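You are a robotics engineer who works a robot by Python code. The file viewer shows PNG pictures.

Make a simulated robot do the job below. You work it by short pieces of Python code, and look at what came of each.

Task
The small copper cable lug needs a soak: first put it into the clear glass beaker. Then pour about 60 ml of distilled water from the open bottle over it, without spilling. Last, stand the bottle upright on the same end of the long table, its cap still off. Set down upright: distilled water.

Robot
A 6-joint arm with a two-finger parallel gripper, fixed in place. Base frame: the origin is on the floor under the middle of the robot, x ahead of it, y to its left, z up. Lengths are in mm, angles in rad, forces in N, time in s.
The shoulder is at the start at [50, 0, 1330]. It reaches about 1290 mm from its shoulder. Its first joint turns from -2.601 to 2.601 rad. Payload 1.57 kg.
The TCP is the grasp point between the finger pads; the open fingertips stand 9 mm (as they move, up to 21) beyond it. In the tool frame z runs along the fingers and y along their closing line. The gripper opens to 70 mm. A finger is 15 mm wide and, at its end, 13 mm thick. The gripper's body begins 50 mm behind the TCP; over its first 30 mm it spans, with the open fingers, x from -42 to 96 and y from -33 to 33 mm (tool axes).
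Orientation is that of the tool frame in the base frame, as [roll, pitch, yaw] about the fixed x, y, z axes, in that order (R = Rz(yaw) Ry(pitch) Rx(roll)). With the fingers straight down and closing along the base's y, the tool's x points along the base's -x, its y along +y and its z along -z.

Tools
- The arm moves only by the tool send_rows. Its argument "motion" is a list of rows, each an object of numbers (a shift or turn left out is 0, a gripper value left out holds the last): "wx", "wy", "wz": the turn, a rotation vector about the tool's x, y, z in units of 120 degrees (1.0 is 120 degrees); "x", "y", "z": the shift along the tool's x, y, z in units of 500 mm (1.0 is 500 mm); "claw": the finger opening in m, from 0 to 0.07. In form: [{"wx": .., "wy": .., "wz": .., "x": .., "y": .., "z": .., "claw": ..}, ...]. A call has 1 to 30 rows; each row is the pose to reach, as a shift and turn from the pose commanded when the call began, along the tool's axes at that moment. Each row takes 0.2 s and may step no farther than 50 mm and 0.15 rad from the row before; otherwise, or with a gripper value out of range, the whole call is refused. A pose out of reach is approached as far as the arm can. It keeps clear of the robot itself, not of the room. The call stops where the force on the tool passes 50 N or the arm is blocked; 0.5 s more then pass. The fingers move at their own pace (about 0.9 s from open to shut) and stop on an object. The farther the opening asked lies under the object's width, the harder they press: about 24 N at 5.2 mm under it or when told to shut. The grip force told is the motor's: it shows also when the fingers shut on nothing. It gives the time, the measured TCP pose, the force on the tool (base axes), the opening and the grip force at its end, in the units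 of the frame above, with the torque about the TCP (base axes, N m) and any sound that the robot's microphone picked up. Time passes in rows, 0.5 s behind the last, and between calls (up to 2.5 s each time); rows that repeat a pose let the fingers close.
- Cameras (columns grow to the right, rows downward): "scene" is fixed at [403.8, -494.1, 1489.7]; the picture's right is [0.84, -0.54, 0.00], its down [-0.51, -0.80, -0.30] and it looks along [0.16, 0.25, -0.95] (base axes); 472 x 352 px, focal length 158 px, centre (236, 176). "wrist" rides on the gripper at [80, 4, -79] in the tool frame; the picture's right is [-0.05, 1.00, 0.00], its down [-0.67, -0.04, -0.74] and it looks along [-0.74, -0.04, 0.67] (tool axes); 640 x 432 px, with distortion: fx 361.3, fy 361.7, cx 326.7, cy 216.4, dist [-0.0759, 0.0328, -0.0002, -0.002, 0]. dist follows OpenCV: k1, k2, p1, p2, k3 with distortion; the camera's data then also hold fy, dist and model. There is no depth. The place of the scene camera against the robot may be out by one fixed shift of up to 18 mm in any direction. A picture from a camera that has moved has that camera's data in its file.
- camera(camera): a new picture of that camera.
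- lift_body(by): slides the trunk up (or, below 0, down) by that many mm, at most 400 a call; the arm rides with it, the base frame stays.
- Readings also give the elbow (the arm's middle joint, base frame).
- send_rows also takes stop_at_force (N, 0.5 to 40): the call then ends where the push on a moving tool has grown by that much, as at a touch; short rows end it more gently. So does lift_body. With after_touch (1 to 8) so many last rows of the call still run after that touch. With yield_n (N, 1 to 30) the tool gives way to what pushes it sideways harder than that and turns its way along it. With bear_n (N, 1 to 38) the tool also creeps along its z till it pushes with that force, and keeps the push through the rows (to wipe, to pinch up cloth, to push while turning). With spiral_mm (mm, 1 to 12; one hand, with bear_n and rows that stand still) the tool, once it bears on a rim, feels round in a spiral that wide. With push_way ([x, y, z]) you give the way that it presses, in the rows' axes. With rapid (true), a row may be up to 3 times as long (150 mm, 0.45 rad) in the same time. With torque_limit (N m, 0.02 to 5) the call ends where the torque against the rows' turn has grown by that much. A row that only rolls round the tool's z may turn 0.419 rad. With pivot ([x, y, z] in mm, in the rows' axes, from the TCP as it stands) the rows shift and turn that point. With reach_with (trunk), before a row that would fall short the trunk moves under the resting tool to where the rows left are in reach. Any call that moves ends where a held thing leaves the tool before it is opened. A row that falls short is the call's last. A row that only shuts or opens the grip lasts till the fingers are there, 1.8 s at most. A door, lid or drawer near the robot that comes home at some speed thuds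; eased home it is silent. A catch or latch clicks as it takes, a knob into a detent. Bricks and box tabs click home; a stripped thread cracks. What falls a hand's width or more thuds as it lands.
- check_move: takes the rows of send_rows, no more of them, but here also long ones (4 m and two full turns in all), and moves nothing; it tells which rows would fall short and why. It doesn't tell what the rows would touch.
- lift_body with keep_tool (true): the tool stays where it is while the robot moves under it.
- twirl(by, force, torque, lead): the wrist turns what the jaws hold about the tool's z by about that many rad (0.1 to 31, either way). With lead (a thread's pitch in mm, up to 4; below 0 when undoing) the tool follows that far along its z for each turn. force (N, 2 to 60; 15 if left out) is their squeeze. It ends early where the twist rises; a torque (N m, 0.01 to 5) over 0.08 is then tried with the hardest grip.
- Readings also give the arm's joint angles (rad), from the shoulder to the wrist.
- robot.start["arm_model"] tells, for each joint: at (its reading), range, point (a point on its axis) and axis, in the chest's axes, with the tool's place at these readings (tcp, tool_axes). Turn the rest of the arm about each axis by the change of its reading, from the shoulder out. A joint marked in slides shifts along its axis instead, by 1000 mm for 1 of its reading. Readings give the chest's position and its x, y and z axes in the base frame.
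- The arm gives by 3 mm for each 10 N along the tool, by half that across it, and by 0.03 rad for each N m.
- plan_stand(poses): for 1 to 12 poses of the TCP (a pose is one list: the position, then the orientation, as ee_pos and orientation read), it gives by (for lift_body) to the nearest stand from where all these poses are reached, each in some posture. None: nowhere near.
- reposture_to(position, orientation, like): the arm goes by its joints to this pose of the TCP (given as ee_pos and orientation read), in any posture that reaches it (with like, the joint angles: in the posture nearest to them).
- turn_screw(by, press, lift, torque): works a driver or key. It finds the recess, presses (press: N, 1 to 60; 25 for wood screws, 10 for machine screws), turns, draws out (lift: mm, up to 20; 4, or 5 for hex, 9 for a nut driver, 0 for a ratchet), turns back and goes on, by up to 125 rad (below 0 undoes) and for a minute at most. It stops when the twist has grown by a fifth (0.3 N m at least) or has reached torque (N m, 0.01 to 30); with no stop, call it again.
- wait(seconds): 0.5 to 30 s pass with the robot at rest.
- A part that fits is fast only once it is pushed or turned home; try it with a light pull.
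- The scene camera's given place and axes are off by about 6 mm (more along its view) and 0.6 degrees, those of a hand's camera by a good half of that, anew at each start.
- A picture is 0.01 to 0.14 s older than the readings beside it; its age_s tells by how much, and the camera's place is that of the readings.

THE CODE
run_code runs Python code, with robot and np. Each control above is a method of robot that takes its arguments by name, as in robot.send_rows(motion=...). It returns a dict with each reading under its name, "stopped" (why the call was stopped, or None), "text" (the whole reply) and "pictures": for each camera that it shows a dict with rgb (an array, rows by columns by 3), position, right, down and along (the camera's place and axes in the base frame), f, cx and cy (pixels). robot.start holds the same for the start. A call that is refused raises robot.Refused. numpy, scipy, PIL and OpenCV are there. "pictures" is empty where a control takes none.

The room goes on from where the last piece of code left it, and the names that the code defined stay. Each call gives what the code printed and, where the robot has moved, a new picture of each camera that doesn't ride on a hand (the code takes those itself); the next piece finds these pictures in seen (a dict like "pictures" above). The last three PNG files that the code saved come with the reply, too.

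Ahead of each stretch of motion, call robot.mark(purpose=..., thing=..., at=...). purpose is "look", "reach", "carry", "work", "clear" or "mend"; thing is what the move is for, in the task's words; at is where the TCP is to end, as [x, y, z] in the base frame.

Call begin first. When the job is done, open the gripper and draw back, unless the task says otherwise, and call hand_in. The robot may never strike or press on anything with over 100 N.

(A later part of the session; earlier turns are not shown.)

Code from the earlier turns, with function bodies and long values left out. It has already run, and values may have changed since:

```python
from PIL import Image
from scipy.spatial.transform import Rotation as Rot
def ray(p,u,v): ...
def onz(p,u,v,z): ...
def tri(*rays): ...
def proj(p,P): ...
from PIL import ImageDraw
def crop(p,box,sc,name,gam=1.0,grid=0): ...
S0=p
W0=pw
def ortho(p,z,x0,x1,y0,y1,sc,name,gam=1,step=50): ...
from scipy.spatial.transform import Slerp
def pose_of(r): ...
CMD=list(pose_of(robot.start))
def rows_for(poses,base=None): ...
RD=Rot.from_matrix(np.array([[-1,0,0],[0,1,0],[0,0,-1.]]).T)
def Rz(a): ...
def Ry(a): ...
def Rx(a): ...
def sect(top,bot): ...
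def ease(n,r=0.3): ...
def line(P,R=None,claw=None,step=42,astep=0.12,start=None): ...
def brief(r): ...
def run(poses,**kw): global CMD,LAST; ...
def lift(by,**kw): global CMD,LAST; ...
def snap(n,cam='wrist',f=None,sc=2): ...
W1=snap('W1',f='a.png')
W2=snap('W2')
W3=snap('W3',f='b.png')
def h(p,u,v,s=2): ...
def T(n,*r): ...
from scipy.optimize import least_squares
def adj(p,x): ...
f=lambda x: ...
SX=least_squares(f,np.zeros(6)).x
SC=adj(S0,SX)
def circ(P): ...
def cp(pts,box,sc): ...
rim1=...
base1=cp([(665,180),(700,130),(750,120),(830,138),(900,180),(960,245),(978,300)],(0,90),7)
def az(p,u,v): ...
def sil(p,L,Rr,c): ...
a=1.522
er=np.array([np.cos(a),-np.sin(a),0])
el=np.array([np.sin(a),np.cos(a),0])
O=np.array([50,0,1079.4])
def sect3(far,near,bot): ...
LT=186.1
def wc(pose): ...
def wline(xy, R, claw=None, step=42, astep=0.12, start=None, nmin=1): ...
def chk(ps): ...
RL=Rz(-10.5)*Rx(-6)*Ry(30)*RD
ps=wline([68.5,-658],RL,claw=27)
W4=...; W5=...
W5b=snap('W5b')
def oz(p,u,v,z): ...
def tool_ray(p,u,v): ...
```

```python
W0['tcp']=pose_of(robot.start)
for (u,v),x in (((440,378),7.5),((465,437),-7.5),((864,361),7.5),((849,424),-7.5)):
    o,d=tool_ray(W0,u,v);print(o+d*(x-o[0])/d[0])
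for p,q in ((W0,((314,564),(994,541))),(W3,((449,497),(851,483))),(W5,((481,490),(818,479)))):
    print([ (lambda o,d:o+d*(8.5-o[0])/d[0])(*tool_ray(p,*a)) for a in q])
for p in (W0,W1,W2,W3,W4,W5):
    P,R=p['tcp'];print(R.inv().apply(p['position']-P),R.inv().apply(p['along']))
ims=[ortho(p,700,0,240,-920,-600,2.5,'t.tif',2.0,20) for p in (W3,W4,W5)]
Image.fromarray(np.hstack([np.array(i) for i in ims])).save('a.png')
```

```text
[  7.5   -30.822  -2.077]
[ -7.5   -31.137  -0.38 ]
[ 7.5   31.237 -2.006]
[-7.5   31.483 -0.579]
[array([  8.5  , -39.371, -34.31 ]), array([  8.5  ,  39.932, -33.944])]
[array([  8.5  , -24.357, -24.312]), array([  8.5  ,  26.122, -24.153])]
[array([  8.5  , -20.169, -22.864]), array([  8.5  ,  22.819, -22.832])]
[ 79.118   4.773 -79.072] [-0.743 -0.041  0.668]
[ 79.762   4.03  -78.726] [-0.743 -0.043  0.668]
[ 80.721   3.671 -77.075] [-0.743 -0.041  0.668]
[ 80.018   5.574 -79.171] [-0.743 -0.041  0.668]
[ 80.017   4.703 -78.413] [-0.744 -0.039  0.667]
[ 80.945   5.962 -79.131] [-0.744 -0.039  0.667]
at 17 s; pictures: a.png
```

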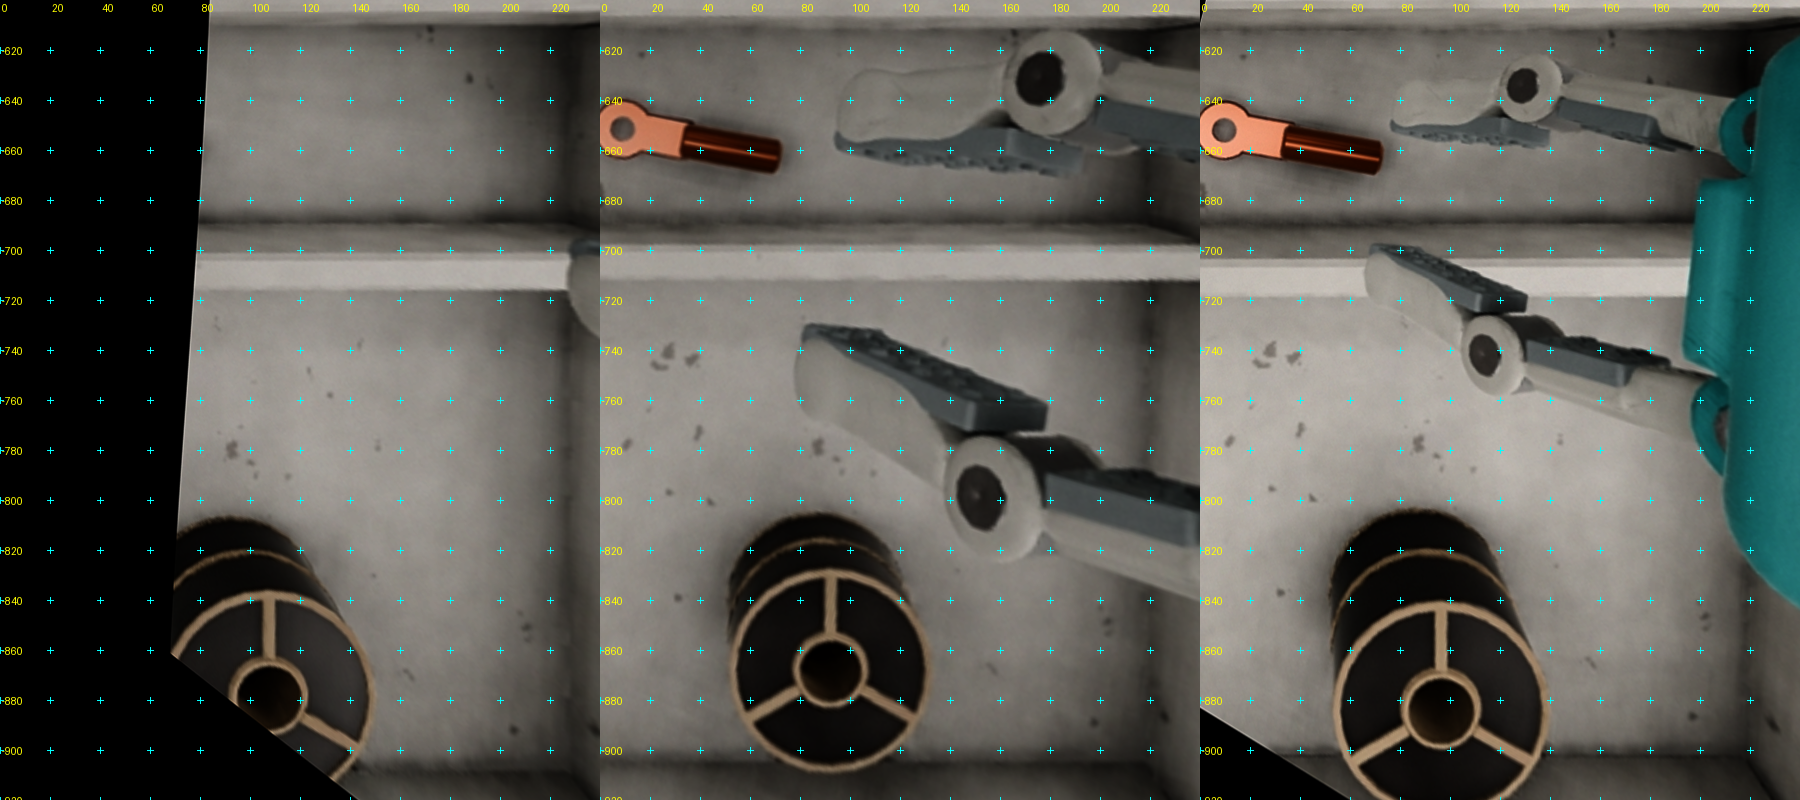

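```python
crop(S0,(215,40,305,125),12,'a.png',1,5)
crop(W0,(170,170,490,310),5,'b.png',1,10)
crop(W5,(230,150,430,280),7,'c.png',1,10)
for dx in (0,-8.6):
    q=adj(S0,SX+[dx,0,0,0,0,0]);print(proj(q,[[626,-252.2-40,1135],[626,-252.2+40,1135],[626,-252.2-46,1143.5+26]]))
```

```text
[[264.695 111.446]
 [248.49   91.821]
 [268.443 103.74 ]]
[[267.244 110.05 ]
 [250.975  90.546]
 [271.197 102.25 ]]
at 17 s; pictures: a.png, b.png, c.png
```

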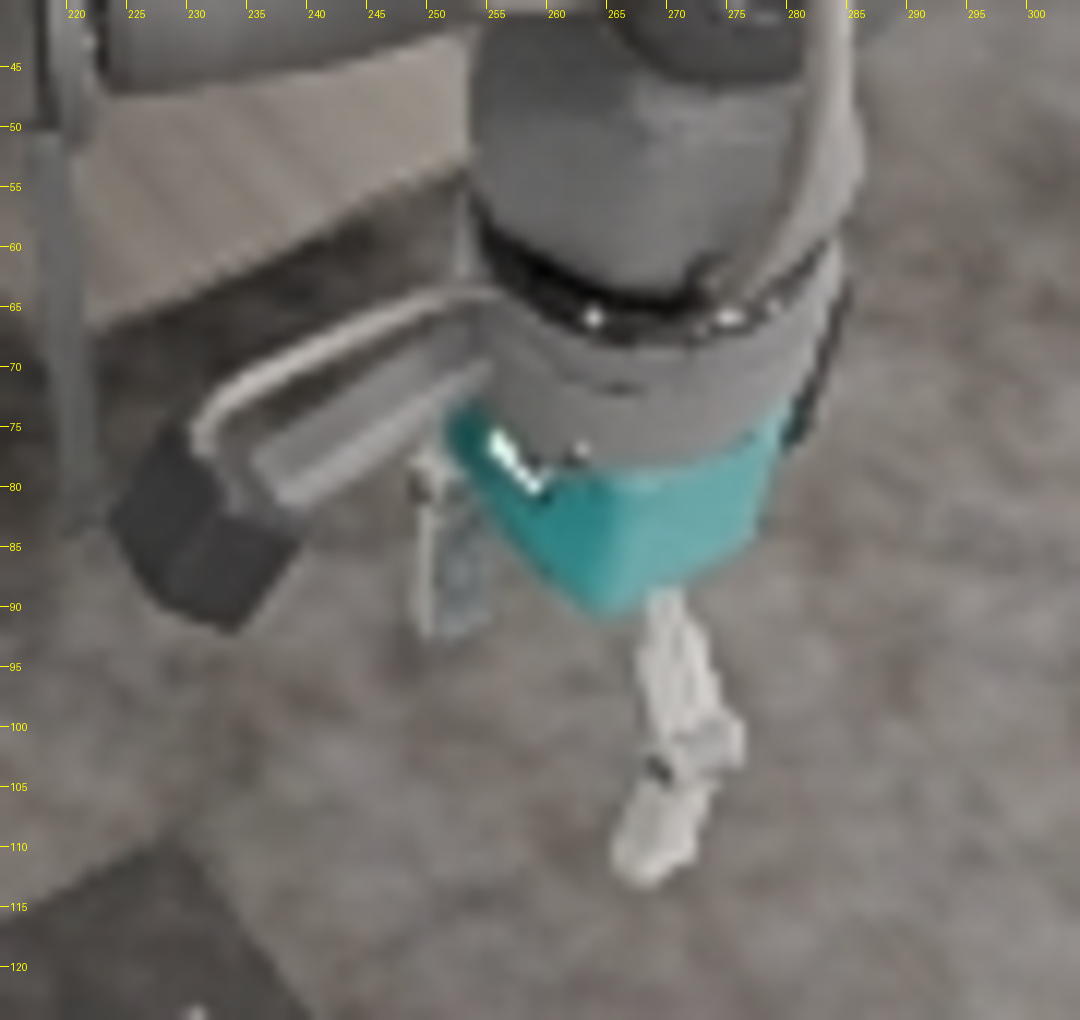

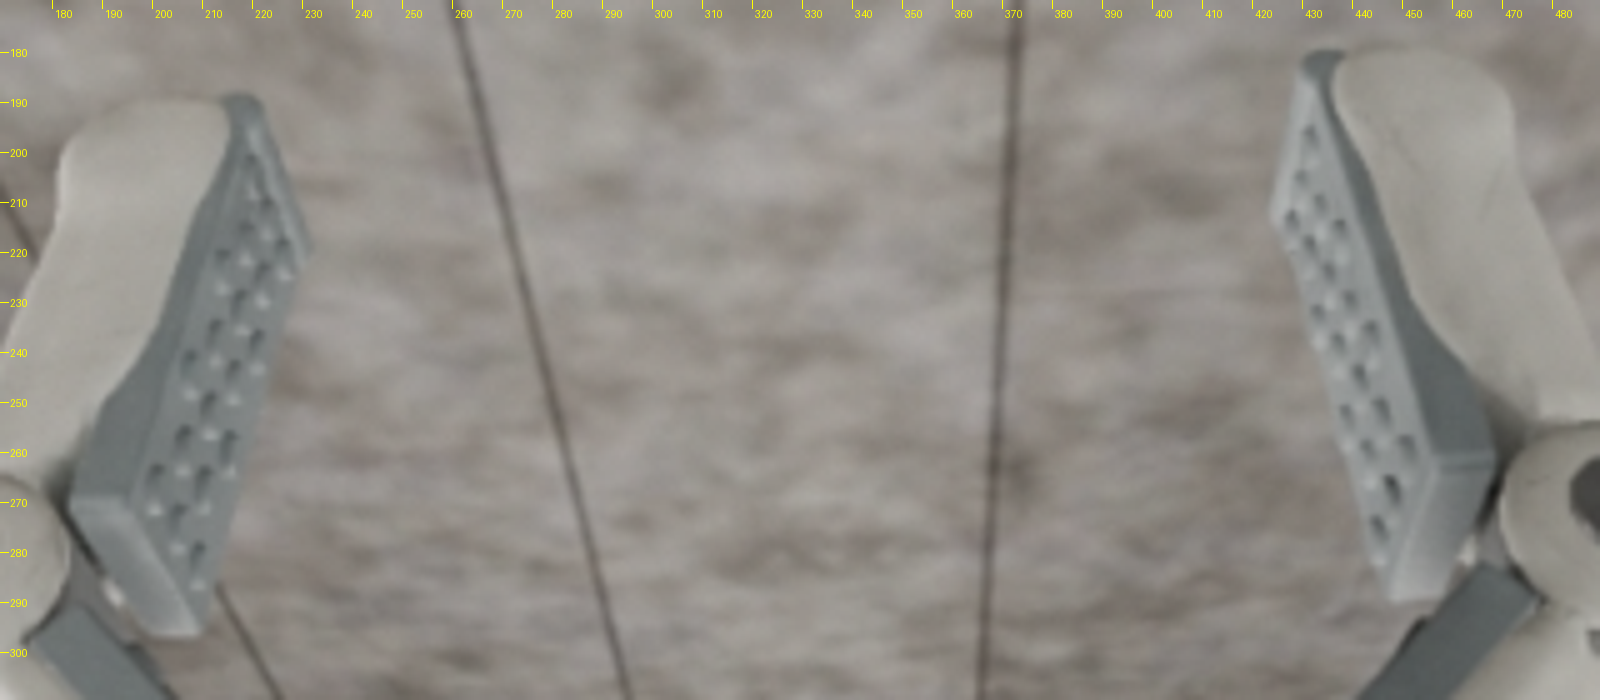

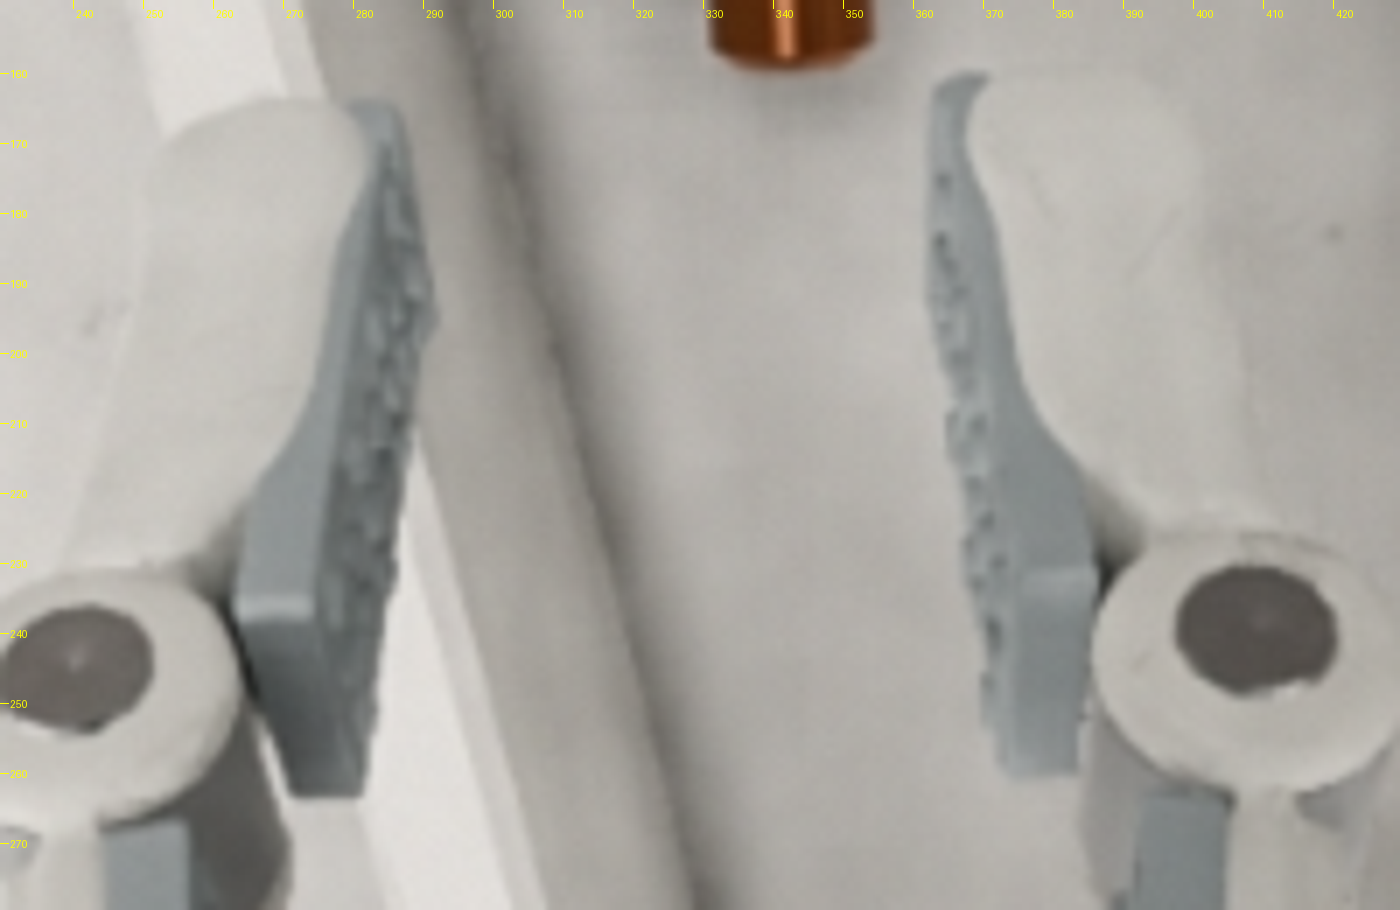

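```python
def Mx(p):
    M=np.stack([p['right'],p['down'],p['along']],1);U,_,V=np.linalg.svd(M);return U@V
def cadj(p,x):
    M=Mx(p);q=dict(p);q['position']=np.array(p['position'])+M@x[:3];M=M@Rot.from_rotvec(x[3:]).as_matrix()
    q['right'],q['down'],q['along']=M.T;return q
WS=dict(W0=W0,W1=W1,W2=W2,W3=W3,W4=W4,W5=W5)
Mt=Rot.from_matrix([p['tcp'][1].inv().as_matrix()@Mx(p) for p in WS.values()]).mean().as_matrix()
WT={k:W0[k] for k in('f','fy','cx','cy','dist')};WT.update(position=np.array([80.,4.3,-78.8]),right=Mt[:,0],down=Mt[:,1],along=Mt[:,2])
H=lambda u,v:(u/2-.5,v/2-.5)
def ov(p,col,u,v): return tuple(proj(p,[[(u-600*col)/2.5,-600-v/2.5,700]])[0])
OBS={'trayc':dict(W1=H(471,152),W3=H(755,663),W2=H(729,401),S=(261,232.7)),
's1c':dict(W1=H(487,211),W2=H(728,435),S=(269.5,226.5)),'s1d':dict(W1=H(419,309),W2=H(656,490),S=(294.5,232.5)),
's2':dict(W1=H(389,374),W2=H(615,530)),'dtop':dict(W2=H(281,156),W3=H(91,418),W4=H(301,676)),
'dfl':dict(W2=H(299,127),W3=H(137,352),W4=H(345,628),W5=H(208,777)),'tc2':dict(W2=H(700,149),W3=H(726,415),W4=H(889,630)),
'tc3':dict(W2=H(702,287),W3=H(722,557)),'ftray':dict(W2=H(250,420),W3=H(125,671),S=(332.4,344.2)),
'box1':dict(W1=H(1032,487),W0=H(783,80),S=(252,128)),'box2':dict(W1=H(587,503),W0=H(52,127),S=(300.8,190.8)),
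'hole':dict(W4=H(704,123),W5=H(677,81)),'spot':dict(W4=H(519,240),W5=H(405,260)),'spot2':dict(W4=H(461,259),W5=H(325,291)),
'spotA':dict(W3=H(262,61),W4=ov(W4,1,819,450),W5=ov(W5,2,1418,443)),'spotB':dict(W3=H(229,320),W5=ov(W5,2,1694,717)),
'mouth':dict(W1=(22.2,251),W2=(197.5,326),S=(372.3,301.5)),'dot':dict(W2=H(244,488),W3=H(123,748)),
'rod':dict(W2=H(779,167),W4=H(1025,645)),'rod2':dict(W2=H(760,295),W4=H(1022,845)),'ringtie':dict(W3=H(922,280),W4=H(1045,427)),'ringtie2':dict(W3=H(932,217),W4=H(1039,375))}
FING=[(70,0,7.5,(221,189.5),(430,182)),(70,0,-7.5,(232,219),(424,212)),(70,1,7,(195.5,270),(457,262)),(70,1,-7,(209.5,296.5),(447.5,290)),
(27,0,7.5,(286,165.5),(363,162)),(27,0,-7.5,(292,195),(361.7,191.5)),(27,1,7,(274.5,236),(375,232.5)),(27,1,-7,(281,263),(372.5,260))]
def BA(usef=1.):
    names=list(OBS);wn=list(WS)
    X0=np.array([tri(*[ray(S0 if k=='S' else WS[k],*uv) for k,uv in OBS[n].items()])[0] for n in names])
    def unpack(x):
        c={k:adj(cadj(WS[k],x[:6]),x[17+6*i:23+6*i]) for i,k in enumerate(wn)};c['S']=adj(S0,x[6:12]);return c,x[17+6*len(wn):].reshape(-1,3)
    def f(x):
        c,X=unpack(x);r=[x[:3]/6,x[3:6]/.007,x[6:9]/14,x[9:12]/.01]
        e=x[17:17+6*len(wn)].reshape(-1,6);r+=[(e[:,:3]/.7).ravel(),(e[:,3:]/.0012).ravel()]
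        for k in c:
            idx=[i for i,n in enumerate(names) if k in OBS[n]]
            if idx: r.append(((proj(c[k],X[idx])-[OBS[names[i]][k] for i in idx])/.7).ravel())
        t=cadj(WT,x[:6]);z70,z27,L,e0,e1=x[12:17]
        for g,b,fx,l,rr in FING:
            z=(z70 if g==70 else z27)-b*L;y=(g+(e1 if b else e0))/2
            r.append(usef*((proj(t,[[fx,-y,z],[fx,y,z]])-[l,rr])/1.5).ravel())
        r.append([(z70-9)/1.5])
        r.append(((proj(c['S'],[[626,-292.2,1136],[626,-212.2,1136]])-[(268.2,111),(252,91.3)])/1.).ravel())
        return np.concatenate(r)
    s=least_squares(f,np.r_[np.zeros(12),9,19,34,0,2,np.zeros(6*len(wn)),X0.ravel()],loss='soft_l1',x_scale='jac')
    c,X=unpack(s.x);print('cost',s.cost,'w',s.x[:6],'tool',Mt@s.x[:3],'s',s.x[6:12],'fing',s.x[12:17])
    return s.x,c,dict(zip(names,X))
BA(0.001)
x,CC,PT=BA();WX=x[:6];SX=x[6:12];SC=CC['S']
for k,v in PT.items():print(k,v)
for p,pts in ((CC['W4'],[(704,93),(704,123),(706.5,186),(709,272)]),(CC['W5'],[(678,36),(677,81),(682,178),(686,314)])):
    print([oz(p,u,v,z) for (u,v),z in zip(pts,(702,702,706,706))])
p=CC['W5'];print('divider',oz(p,505,170,752),oz(p,640,650,752),oz(p,575,250,700))
print(CMD[0],x[17:53].reshape(-1,6))
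```

```text
cost 11.35575642101603 w [  0.009  -2.387 -11.318   0.      0.003   0.003] tool [10.004  0.551 -5.781] s [-14.241  -4.189  11.491  -0.002  -0.001   0.004] fing [ 9.    18.072 36.625  1.505  2.982]
cost 14.647997385275161 w [  0.08   -4.242 -10.044   0.001   0.002   0.003] tool [10.29   0.635 -3.549] s [-13.716  -4.371  10.736  -0.      0.001   0.003] fing [ 6.13  17.752 32.26   0.417  3.071]
trayc [ 462.795 -586.214  764.368]
s1c [ 509.236 -586.195  762.83 ]
s1d [ 591.312 -660.115  764.297]
s2 [ 663.587 -709.434  761.987]
dtop [ 211.709 -901.422  752.995]
dfl [ 214.161 -905.28   704.262]
tc2 [ 225.712 -610.333  753.93 ]
tc3 [ 340.211 -610.065  755.622]
ftray [  464.292 -1041.447   761.399]
box1 [ 663.837 -197.233  910.287]
box2 [ 662.644 -524.356  911.054]
hole [   2.569 -648.222  709.201]
spot [  30.208 -740.846  705.46 ]
spot2 [  32.764 -771.185  704.218]
spotA [  82.119 -778.82   700.793]
spotB [ 115.435 -761.769  810.974]
mouth [ 621.304 -909.697  926.14 ]
dot [  523.176 -1062.946   796.63 ]
rod [ 235.813 -557.108  763.873]
rod2 [ 341.886 -565.708  767.028]
ringtie [ 134.246 -549.495  782.812]
ringtie2 [ 119.433 -545.6    769.042]
[array([ -10.037, -645.658,  702.   ]), array([   1.707, -648.253,  702.   ]), array([  27.459, -652.551,  706.   ]), array([  63.612, -659.282,  706.   ])]
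[array([  -9.68 , -645.949,  702.   ]), array([   1.414, -648.791,  702.   ]), array([  27.056, -652.835,  706.   ]), array([  64.613, -660.134,  706.   ])]
divider [  18.044 -687.591  752.   ] [ 145.339 -686.787  752.   ] [  39.435 -689.434  700.   ]
[  68.5   -658.     803.716] [[ 0.146 -0.284 -0.066 -0.    -0.    -0.   ]
 [-0.31   0.433 -0.203  0.001  0.     0.   ]
 [-0.075  0.027  0.351 -0.    -0.    -0.   ]
 [-0.641  0.247 -0.079  0.     0.     0.   ]
 [ 0.598 -0.485 -0.59  -0.    -0.     0.   ]
 [ 0.24   0.027  0.53  -0.    -0.    -0.   ]]
at 17 s; pictures: none, as the robot has not moved
```

```python
del OBS['spotB']
x,CC,PT=BA();WX=x[:6];SX=x[6:12];SC=CC['S']
print({k:PT[k] for k in('hole','spot','spot2','spotA','dfl','s1c','s2')})
def C(p): return cadj(p,WX)
run(wline([58,-656],RL,nmin=2))
r=lift(727.5-CMD[0][2],stop_at_force=5)
W6=snap('W6',f='a.png')
```

```text
cost 14.070153387158584 w [ 0.087 -4.301 -9.802  0.001  0.002  0.003] tool [10.149  0.634 -3.344] s [-13.7    -4.33   10.603  -0.      0.001   0.003] fing [ 6.185 17.78  32.205  0.334  2.987]
{'hole': array([   2.78 , -648.212,  710.065]), 'spot': array([  30.224, -740.917,  705.03 ]), 'spot2': array([  32.778, -771.313,  703.693]), 'spotA': array([  82.116, -778.439,  701.219]), 'dfl': array([ 214.339, -905.374,  703.932]), 's1c': array([ 509.342, -586.206,  762.699]), 's2': array([ 663.678, -709.445,  761.86 ])}
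{'stopped': None, 't': 18.2, 'ee_pos': [59.3, -656.7, 804.6], 'orientation': [-3.019, -0.523, 2.896], 'wrist_force': [-0.2, 0.5, 0.6], 'moment': [0.02, 0.04, 0.01], 'finger_gap': 27.0, 'grip_force': 0.0, 'joint angles': [1.414, 0.0, 0.094, 0.091, -0.531, -1.653, -1.222], 'chest position': [-0.1, -1.4, 963.7]}
  >> joints allow a turn about the tool's z of: [4.189, -1.745]
{'stopped': None, 't': 23.4, 'ee_pos': [59.1, -658.5, 727.7], 'orientation': [-3.019, -0.523, 2.896], 'wrist_force': [-0.9, -0.8, 0.2], 'moment': [0.0, -0.04, -0.01], 'finger_gap': 27.0, 'grip_force': 0.1, 'joint angles': [1.414, 0.0, 0.094, 0.091, -0.531, -1.653, -1.223], 'chest position': [-0.5, -1.0, 888.7]}
  >> the upper arm leant on something, up to 7 N
at 23 s; pictures: scene, a.png
```

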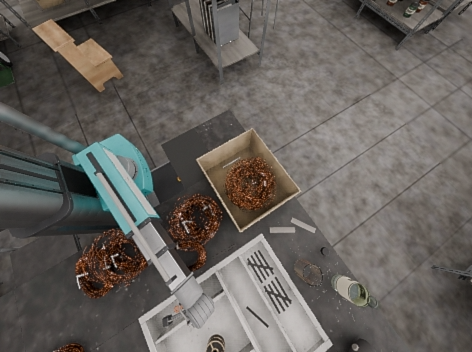

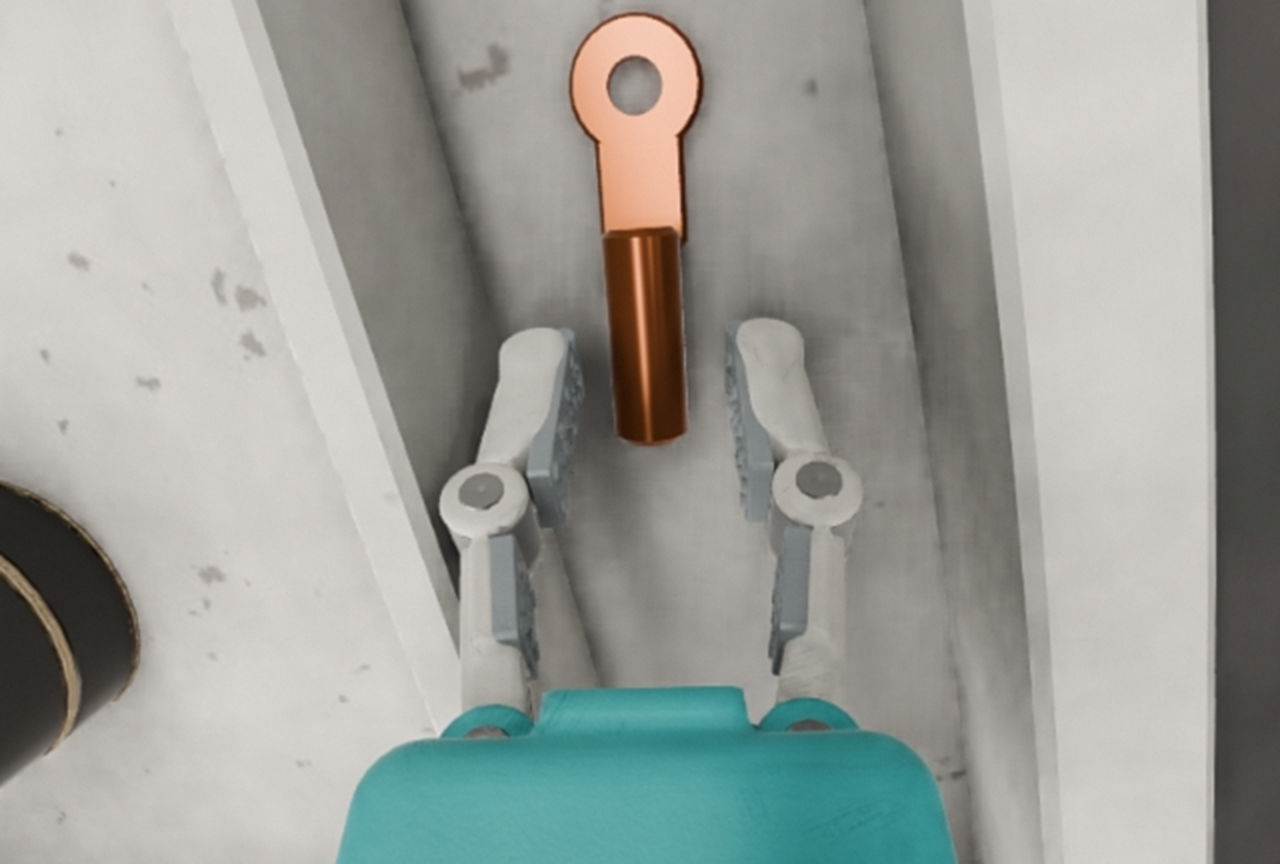

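```python
S2=seen['scene']
b=(60,130,240,310)
i0=crop(S0,b,5,'t.tif',.7,10);i1=crop(S2,b,5,'t.tif',.7,10)
Image.fromarray(np.hstack([np.array(i0),np.array(i1)])).save('a.png')
c6=C(W6)
T('hole',h(CC['W4'],704,123),h(CC['W5'],677,81),h(c6,635,85))
T('spot',h(CC['W4'],519,240),h(CC['W5'],405,260),h(c6,251,344))
T('spot2',h(CC['W4'],461,259),h(CC['W5'],325,291),h(c6,147,382))
T('spotA',h(CC['W3'],262,61),h(CC['W5'],359,436),h(c6,210,575))
TT=C(WT)
o,d1=h(TT,609,330);o,d2=h(TT,684,327);ang=np.arccos(d1@d2);print(ang)
o5,e1=h(CC['W5'],660.5,250);o5,e2=h(CC['W5'],707.5,249);print(np.arccos(e1@e2))
for D in (12,12.5,13,13.5): print(D,o+(d1+d2)/2*D/ang, o5+(e1+e2)/2*D/np.arccos(e1@e2))
```

```text
hole [   4.637 -647.847  721.317] [0.8 0.2 1. ]
spot [  30.472 -738.851  710.417] [0.4 0.6 0.2]
spot2 [  32.823 -768.836  708.682] [0.5 0.6 0.3]
spotA [  79.869 -773.765  709.5  ] [0.3 0.4 0.2]
0.10286182272458476
0.06325292573725429
12 [15.848 -0.071  7.456] [  45.287 -654.26   729.434]
12.5 [12.752 -0.279 11.189] [  45.634 -655.068  721.583]
13 [ 9.656 -0.488 14.923] [  45.98  -655.876  713.731]
13.5 [ 6.56  -0.696 18.656] [  46.327 -656.684  705.879]
at 23 s; pictures: a.png
```

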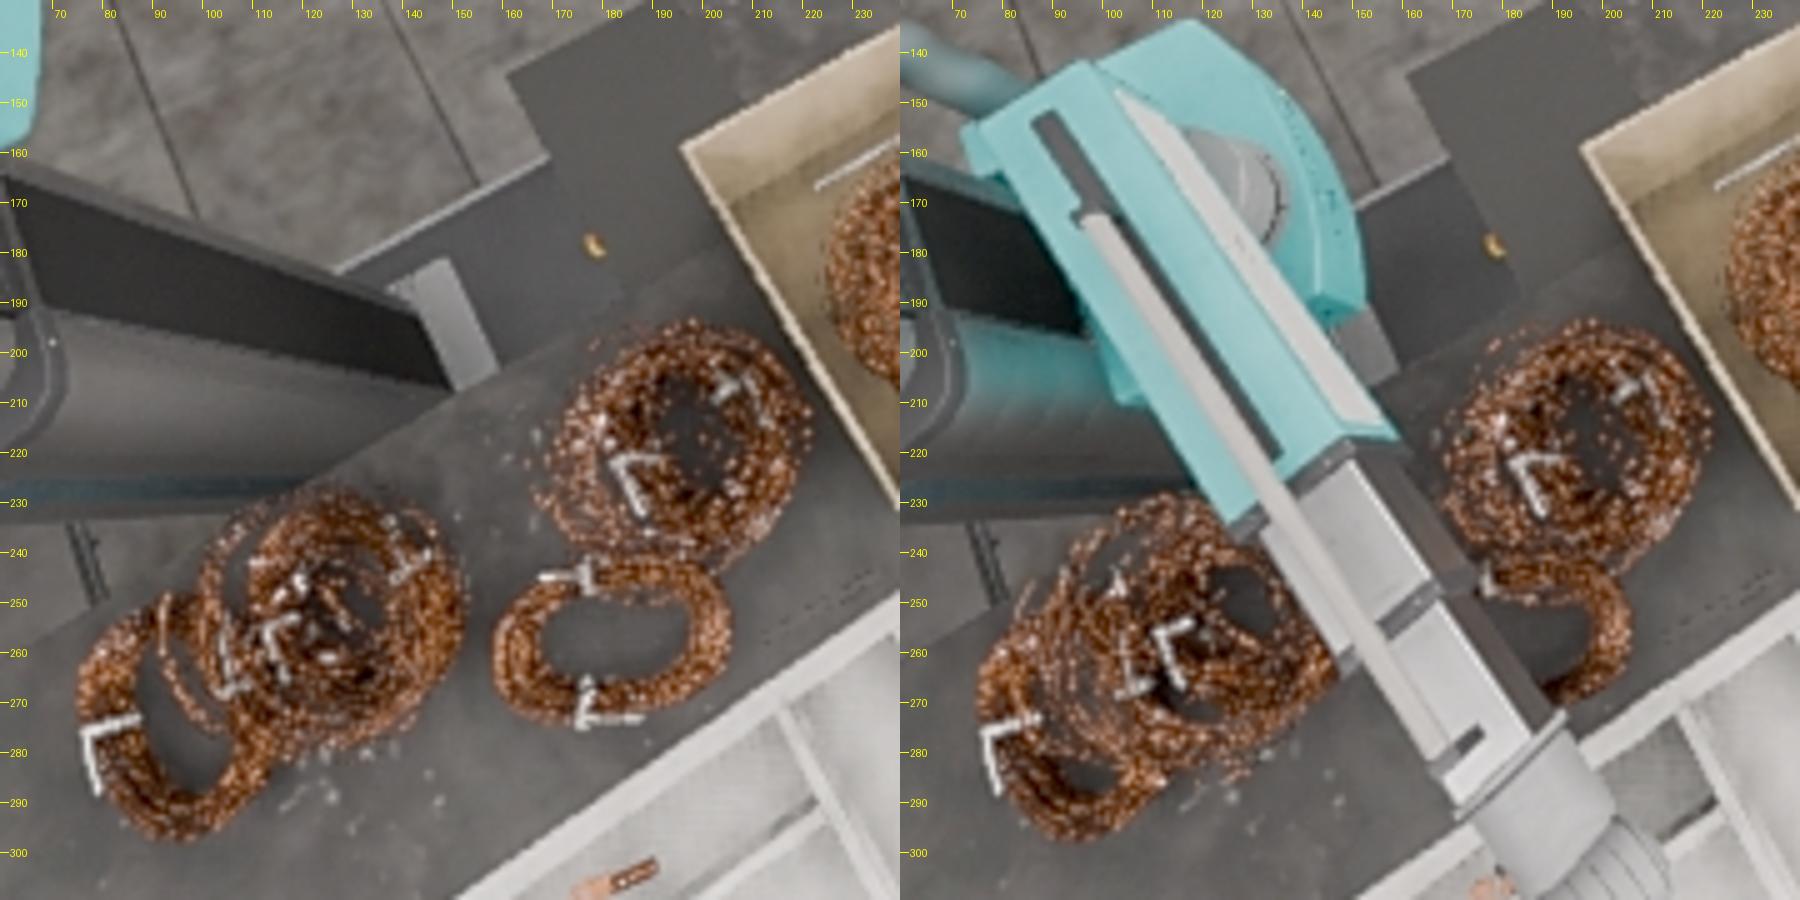

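```python
for z in (702,706,710,714):
    print(z,[np.linalg.norm(oz(p,*a,z)-oz(p,*b,z+7)).round(1) for p,a,b in ((CC['W4'],(704,93),(709,276)),(CC['W5'],(678,36),(686,319.5)),(c6,(637,12),(651,446)))])
r=run([(CMD[0],CMD[1],0)])
W7=snap('W7')
if 8<r['finger_gap']<16:
    robot.mark(purpose='carry',thing='small copper cable lug',at=[540,-790,850])
    lift(190)
    W8=snap('W8',f='b.png');S3=snap('S3','scene')
    ims=[ortho(adj(p,SX),830,-240,120,-500,-200,2,'t.tif',0.7,20) for p in (S0,S2,S3)]
    Image.fromarray(np.hstack([np.array(i) for i in ims])).save('a.png')
```

```text
702 [np.float64(76.6), np.float64(76.9), np.float64(79.5)]
706 [np.float64(75.7), np.float64(75.5), np.float64(77.2)]
710 [np.float64(74.8), np.float64(74.1), np.float64(74.9)]
714 [np.float64(73.9), np.float64(72.6), np.float64(72.6)]
{'stopped': None, 't': 24.4, 'ee_pos': [59.1, -658.5, 727.8], 'orientation': [-3.019, -0.523, 2.896], 'wrist_force': [-0.4, 0.1, 1.8], 'mean force': [-0.12, -0.18, 0.48], 'moment': [-0.02, -0.02, -0.03], 'finger_gap': 14.0, 'grip_force': 23.5, 'joint angles': [1.414, 0.0, 0.094, 0.091, -0.531, -1.653, -1.223], 'chest position': [-0.5, -0.9, 888.8]}
  >> joints allow a turn about the tool's z of: [4.189, -1.745]
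{'stopped': None, 't': 27.1, 'ee_pos': [58.9, -657.6, 918.9], 'orientation': [-3.019, -0.523, 2.896], 'wrist_force': [1.3, 0.5, -0.1], 'moment': [-0.03, -0.01, 0.02], 'finger_gap': 14.0, 'grip_force': 24.0, 'joint angles': [1.414, 0.0, 0.094, 0.091, -0.531, -1.653, -1.223], 'chest position': [-0.7, -0.4, 1078.4]}
at 27 s; pictures: scene, b.png
```

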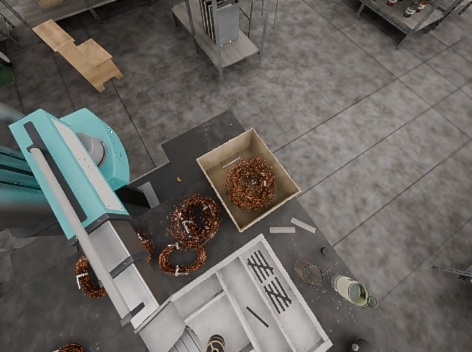

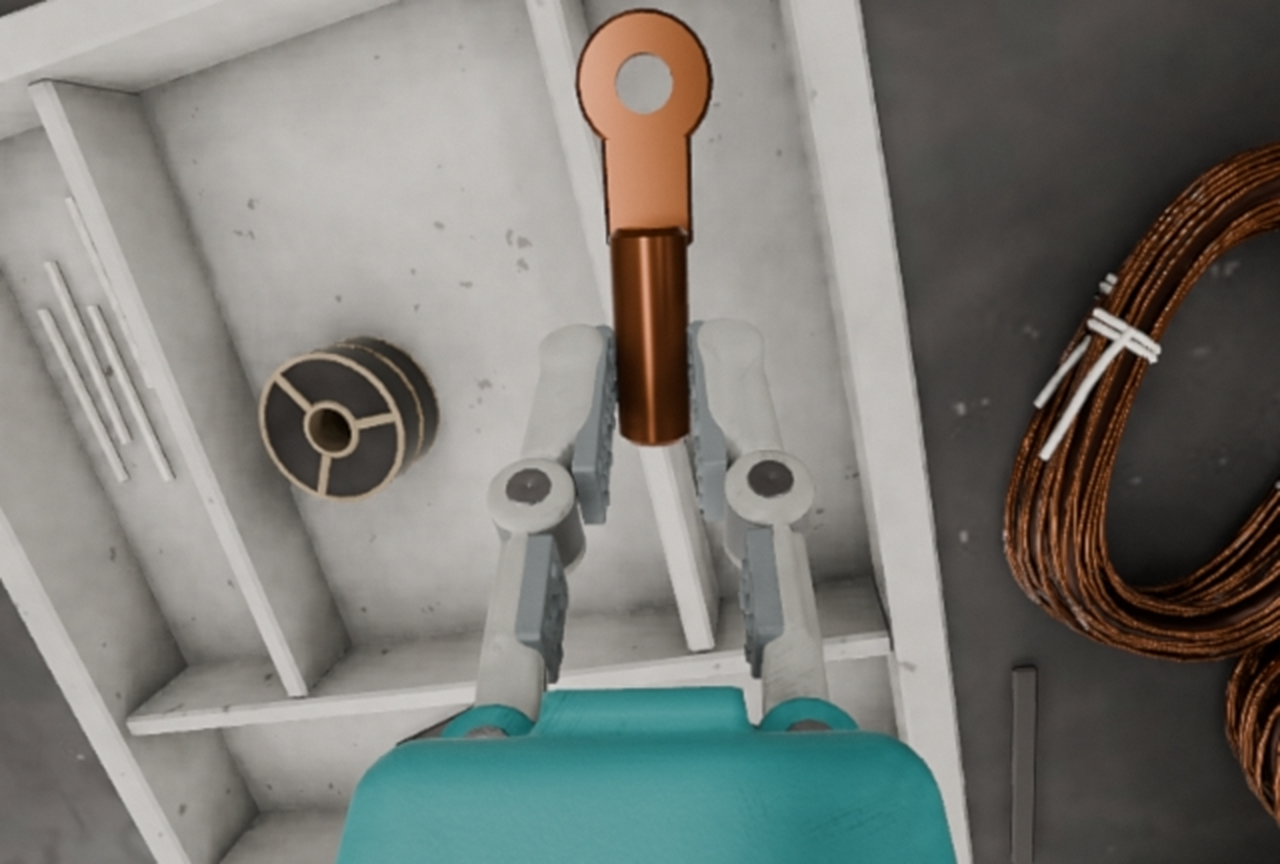

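```python
c7=C(W7);P7,R7=W7['tcp']
LUGTIP=R7.inv().apply(oz(c7,644,8,708)-P7);LUGHOLE=R7.inv().apply(oz(c7,644,83,708)-P7);LUGEND=R7.inv().apply(oz(c7,654,440,714)-P7)
print(LUGTIP,LUGHOLE,LUGEND,np.linalg.norm(oz(c7,577,80,708)-oz(c7,712,77,708)))
c1=CC['W1']
for z in (850,853,856,859,862):print(z,circ([onz(c1,u,v,z) for u,v in rim1]), onz(SC,312.3,274.3,z))
print('base',circ([onz(c1,u,v,762) for u,v in base1]))
def fingerpts(gap):
    P=[]
    for z in np.arange(-55,20.1,3):
        hx=9 if -22<z<-8 else 7.5
        for x in(-hx,hx):
            for y in(-1,1):P.append([x,y*(gap/2+(15 if -22<z<-8 else 13)),z])
    return np.array(P)
ax=(LUGTIP-LUGHOLE)/np.linalg.norm(LUGTIP-LUGHOLE)
LUGP=np.array([LUGHOLE+11.5*(np.cos(t)*ax+np.sin(t)*np.array([0,1,0])) for t in np.linspace(-1.6,1.6,9)]+[LUGEND+7*np.cross(ax,[0,s,0]) for s in(-1,1)])
for lean in (18,22,25,28,32):
    R=Ry(-lean)*RD;L=R.apply(LUGP);tz=766-L[:,2].min()
    F=R.apply(fingerpts(19));A=np.vstack([L,F[F[:,2]+tz<858]])
    best=min((np.hypot(A[:,0]+dx,A[:,1]).max(),dx) for dx in np.arange(-15,15,.5))
    print(lean,'tcp z',tz,best,'tip',L[4])
```

```text
[49.567  2.316 51.537] [39.244  1.677 45.619] [-12.747   0.473   8.587] 23.75740863537149
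850 (array([ 534.105, -792.326]), np.float64(35.35668142539449), np.float64(0.6108005683859824)) [ 530.855 -789.347  850.   ]
853 (array([ 531.747, -789.617]), np.float64(35.0738335441668), np.float64(0.60591426006614)) [ 530.206 -788.005  853.   ]
856 (array([ 529.388, -786.908]), np.float64(34.790985662965554), np.float64(0.6010279517462896)) [ 529.556 -786.663  856.   ]
859 (array([ 527.03 , -784.198]), np.float64(34.50813778173067), np.float64(0.5961416434263804)) [ 528.907 -785.321  859.   ]
862 (array([ 524.672, -781.489]), np.float64(34.22528990052765), np.float64(0.591255335106522)) [ 528.258 -783.979  862.   ]
base (array([ 531.213, -788.057]), np.float64(32.731455162740026), np.float64(0.6920890147154293))
18 tcp z 830.0233868079287 (np.float64(28.08800167782794), np.float64(3.5)) tip [-30.936   2.293 -64.023]
22 tcp z 832.0254329635414 (np.float64(27.954968957898412), np.float64(2.0)) tip [-26.395   2.293 -66.025]
25 tcp z 833.3163470107035 (np.float64(28.351388689151158), np.float64(2.0)) tip [-22.903   2.293 -67.316]
28 tcp z 834.4227516298109 (np.float64(28.821268334475857), np.float64(2.0)) tip [-19.349   2.293 -68.423]
32 tcp z 835.6057755281223 (np.float64(30.07659458990539), np.float64(3.0)) tip [-14.529   2.293 -69.606]
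at 27 s; pictures: none, as the robot has not moved
```

```python
RB=Rz(-10.5)*Ry(-22)*RD
robot.mark(purpose='carry',thing='small copper cable lug',at=[531,-788,836])
lift(45)
ps=wline([531,-789],RB)
print([round(min(q[0][2]+q[1].apply(LUGP)[:,2])) for q in ps])
if chk(ps):
    run(ps);W9=snap('W9',f='b.png');S4=snap('S4','scene')
    ims=[ortho(adj(p,SX),830,-240,120,-500,-200,2,'t.tif',0.7,20) for p in (S0,S2,S4)]
    Image.fromarray(np.hstack([np.array(i) for i in ims])).save('d.png')
```

```text
{'stopped': None, 't': 28.2, 'ee_pos': [59.4, -658.6, 963.0], 'orientation': [-3.019, -0.523, 2.896], 'wrist_force': [0.2, -0.2, 0.8], 'moment': [0.04, 0.02, 0.01], 'finger_gap': 14.0, 'grip_force': 23.8, 'joint angles': [1.414, 0.0, 0.094, 0.091, -0.531, -1.653, -1.223], 'chest position': [0.2, -0.4, 1123.8]}
[940, 935, 927, 918, 909, 902, 895, 890, 885, 882, 881, 880, 881, 882, 884, 884]
16 every row is in reach
{'stopped': None, 't': 31.9, 'ee_pos': [533.6, -791.4, 949.3], 'orientation': [-3.137, 0.381, 2.957], 'wrist_force': [-0.1, -0.1, -0.4], 'moment': [-0.02, 0.02, -0.04], 'finger_gap': 14.0, 'grip_force': 23.3, 'joint angles': [1.08, 0.0, 0.202, 0.199, 0.3, -1.332, -0.932], 'chest position': [0.3, -0.3, 1123.8]}
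  >> joints allow a turn about the tool's z of: [3.84, -1.92]
at 32 s; pictures: scene, b.png
```

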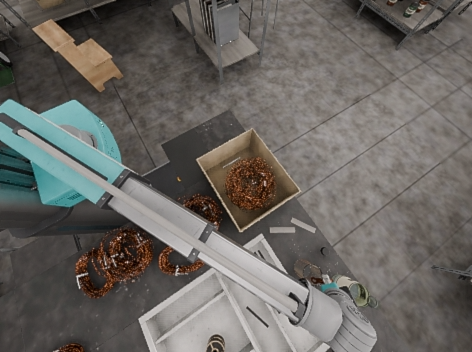

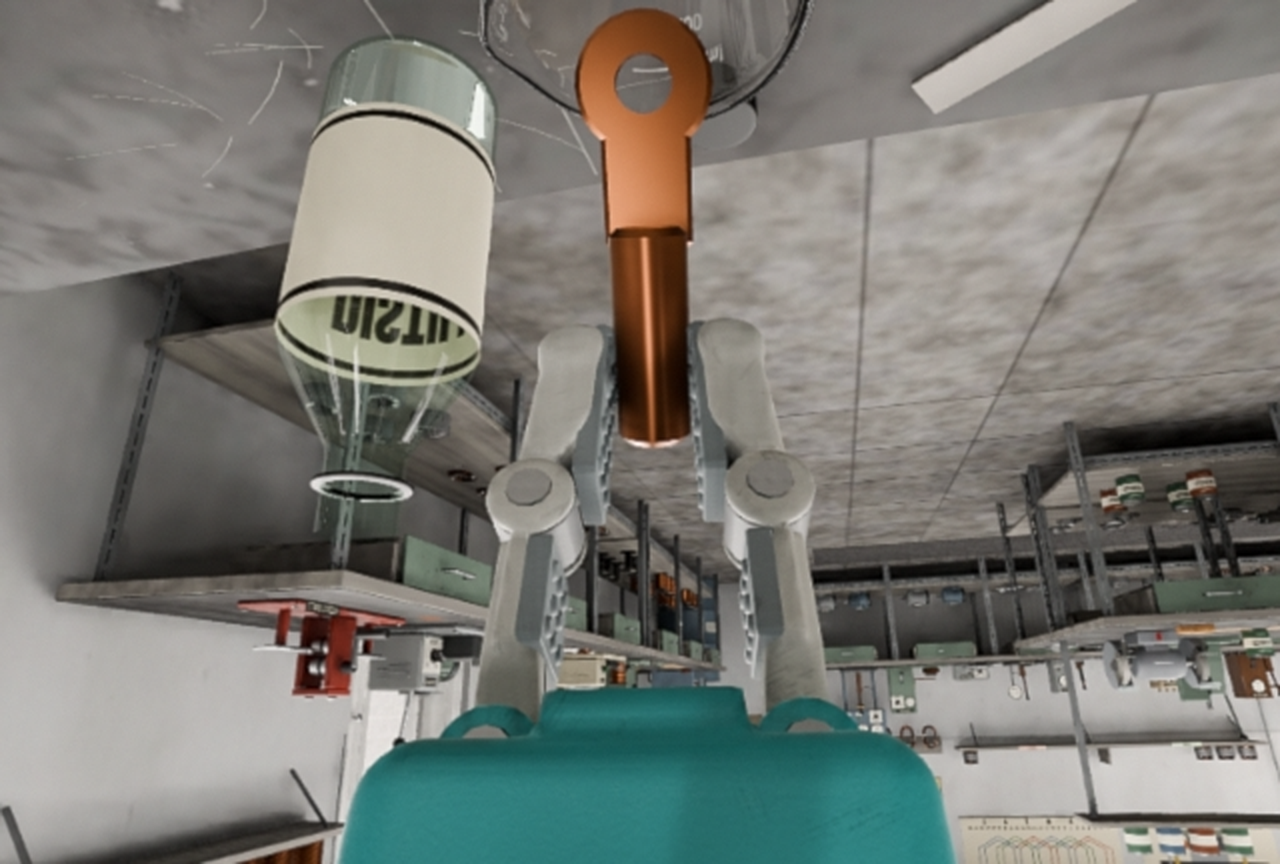

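```python
c9=C(W9)
def overlay(p,box,sc,name,circles,gam=1,rot=False):
    im=crop(p,box,sc,'t.tif',gam,10);d=ImageDraw.Draw(im)
    for (cx,cy,cz,r) in circles:
        t=np.linspace(0,2*np.pi,49);uv=proj(p,np.c_[cx+r*np.cos(t),cy+r*np.sin(t),cz+0*t])
        for u,v in uv:
            x,y=(u-box[0]+.5)*sc,(v-box[1]+.5)*sc;d.ellipse([x-1.5,y-1.5,x+1.5,y+1.5],fill='red')
    im.save(name)
overlay(c9,(220,0,430,90),7,'beaker9.png',[(530.3,-787.7,855,34.9)])
crop(W9,(120,140,260,290),8,'neck9.png',0.6,10)
Image.open('d.png').save('wire.png')
```

```text
at 32 s; pictures: beaker9.png, neck9.png
```

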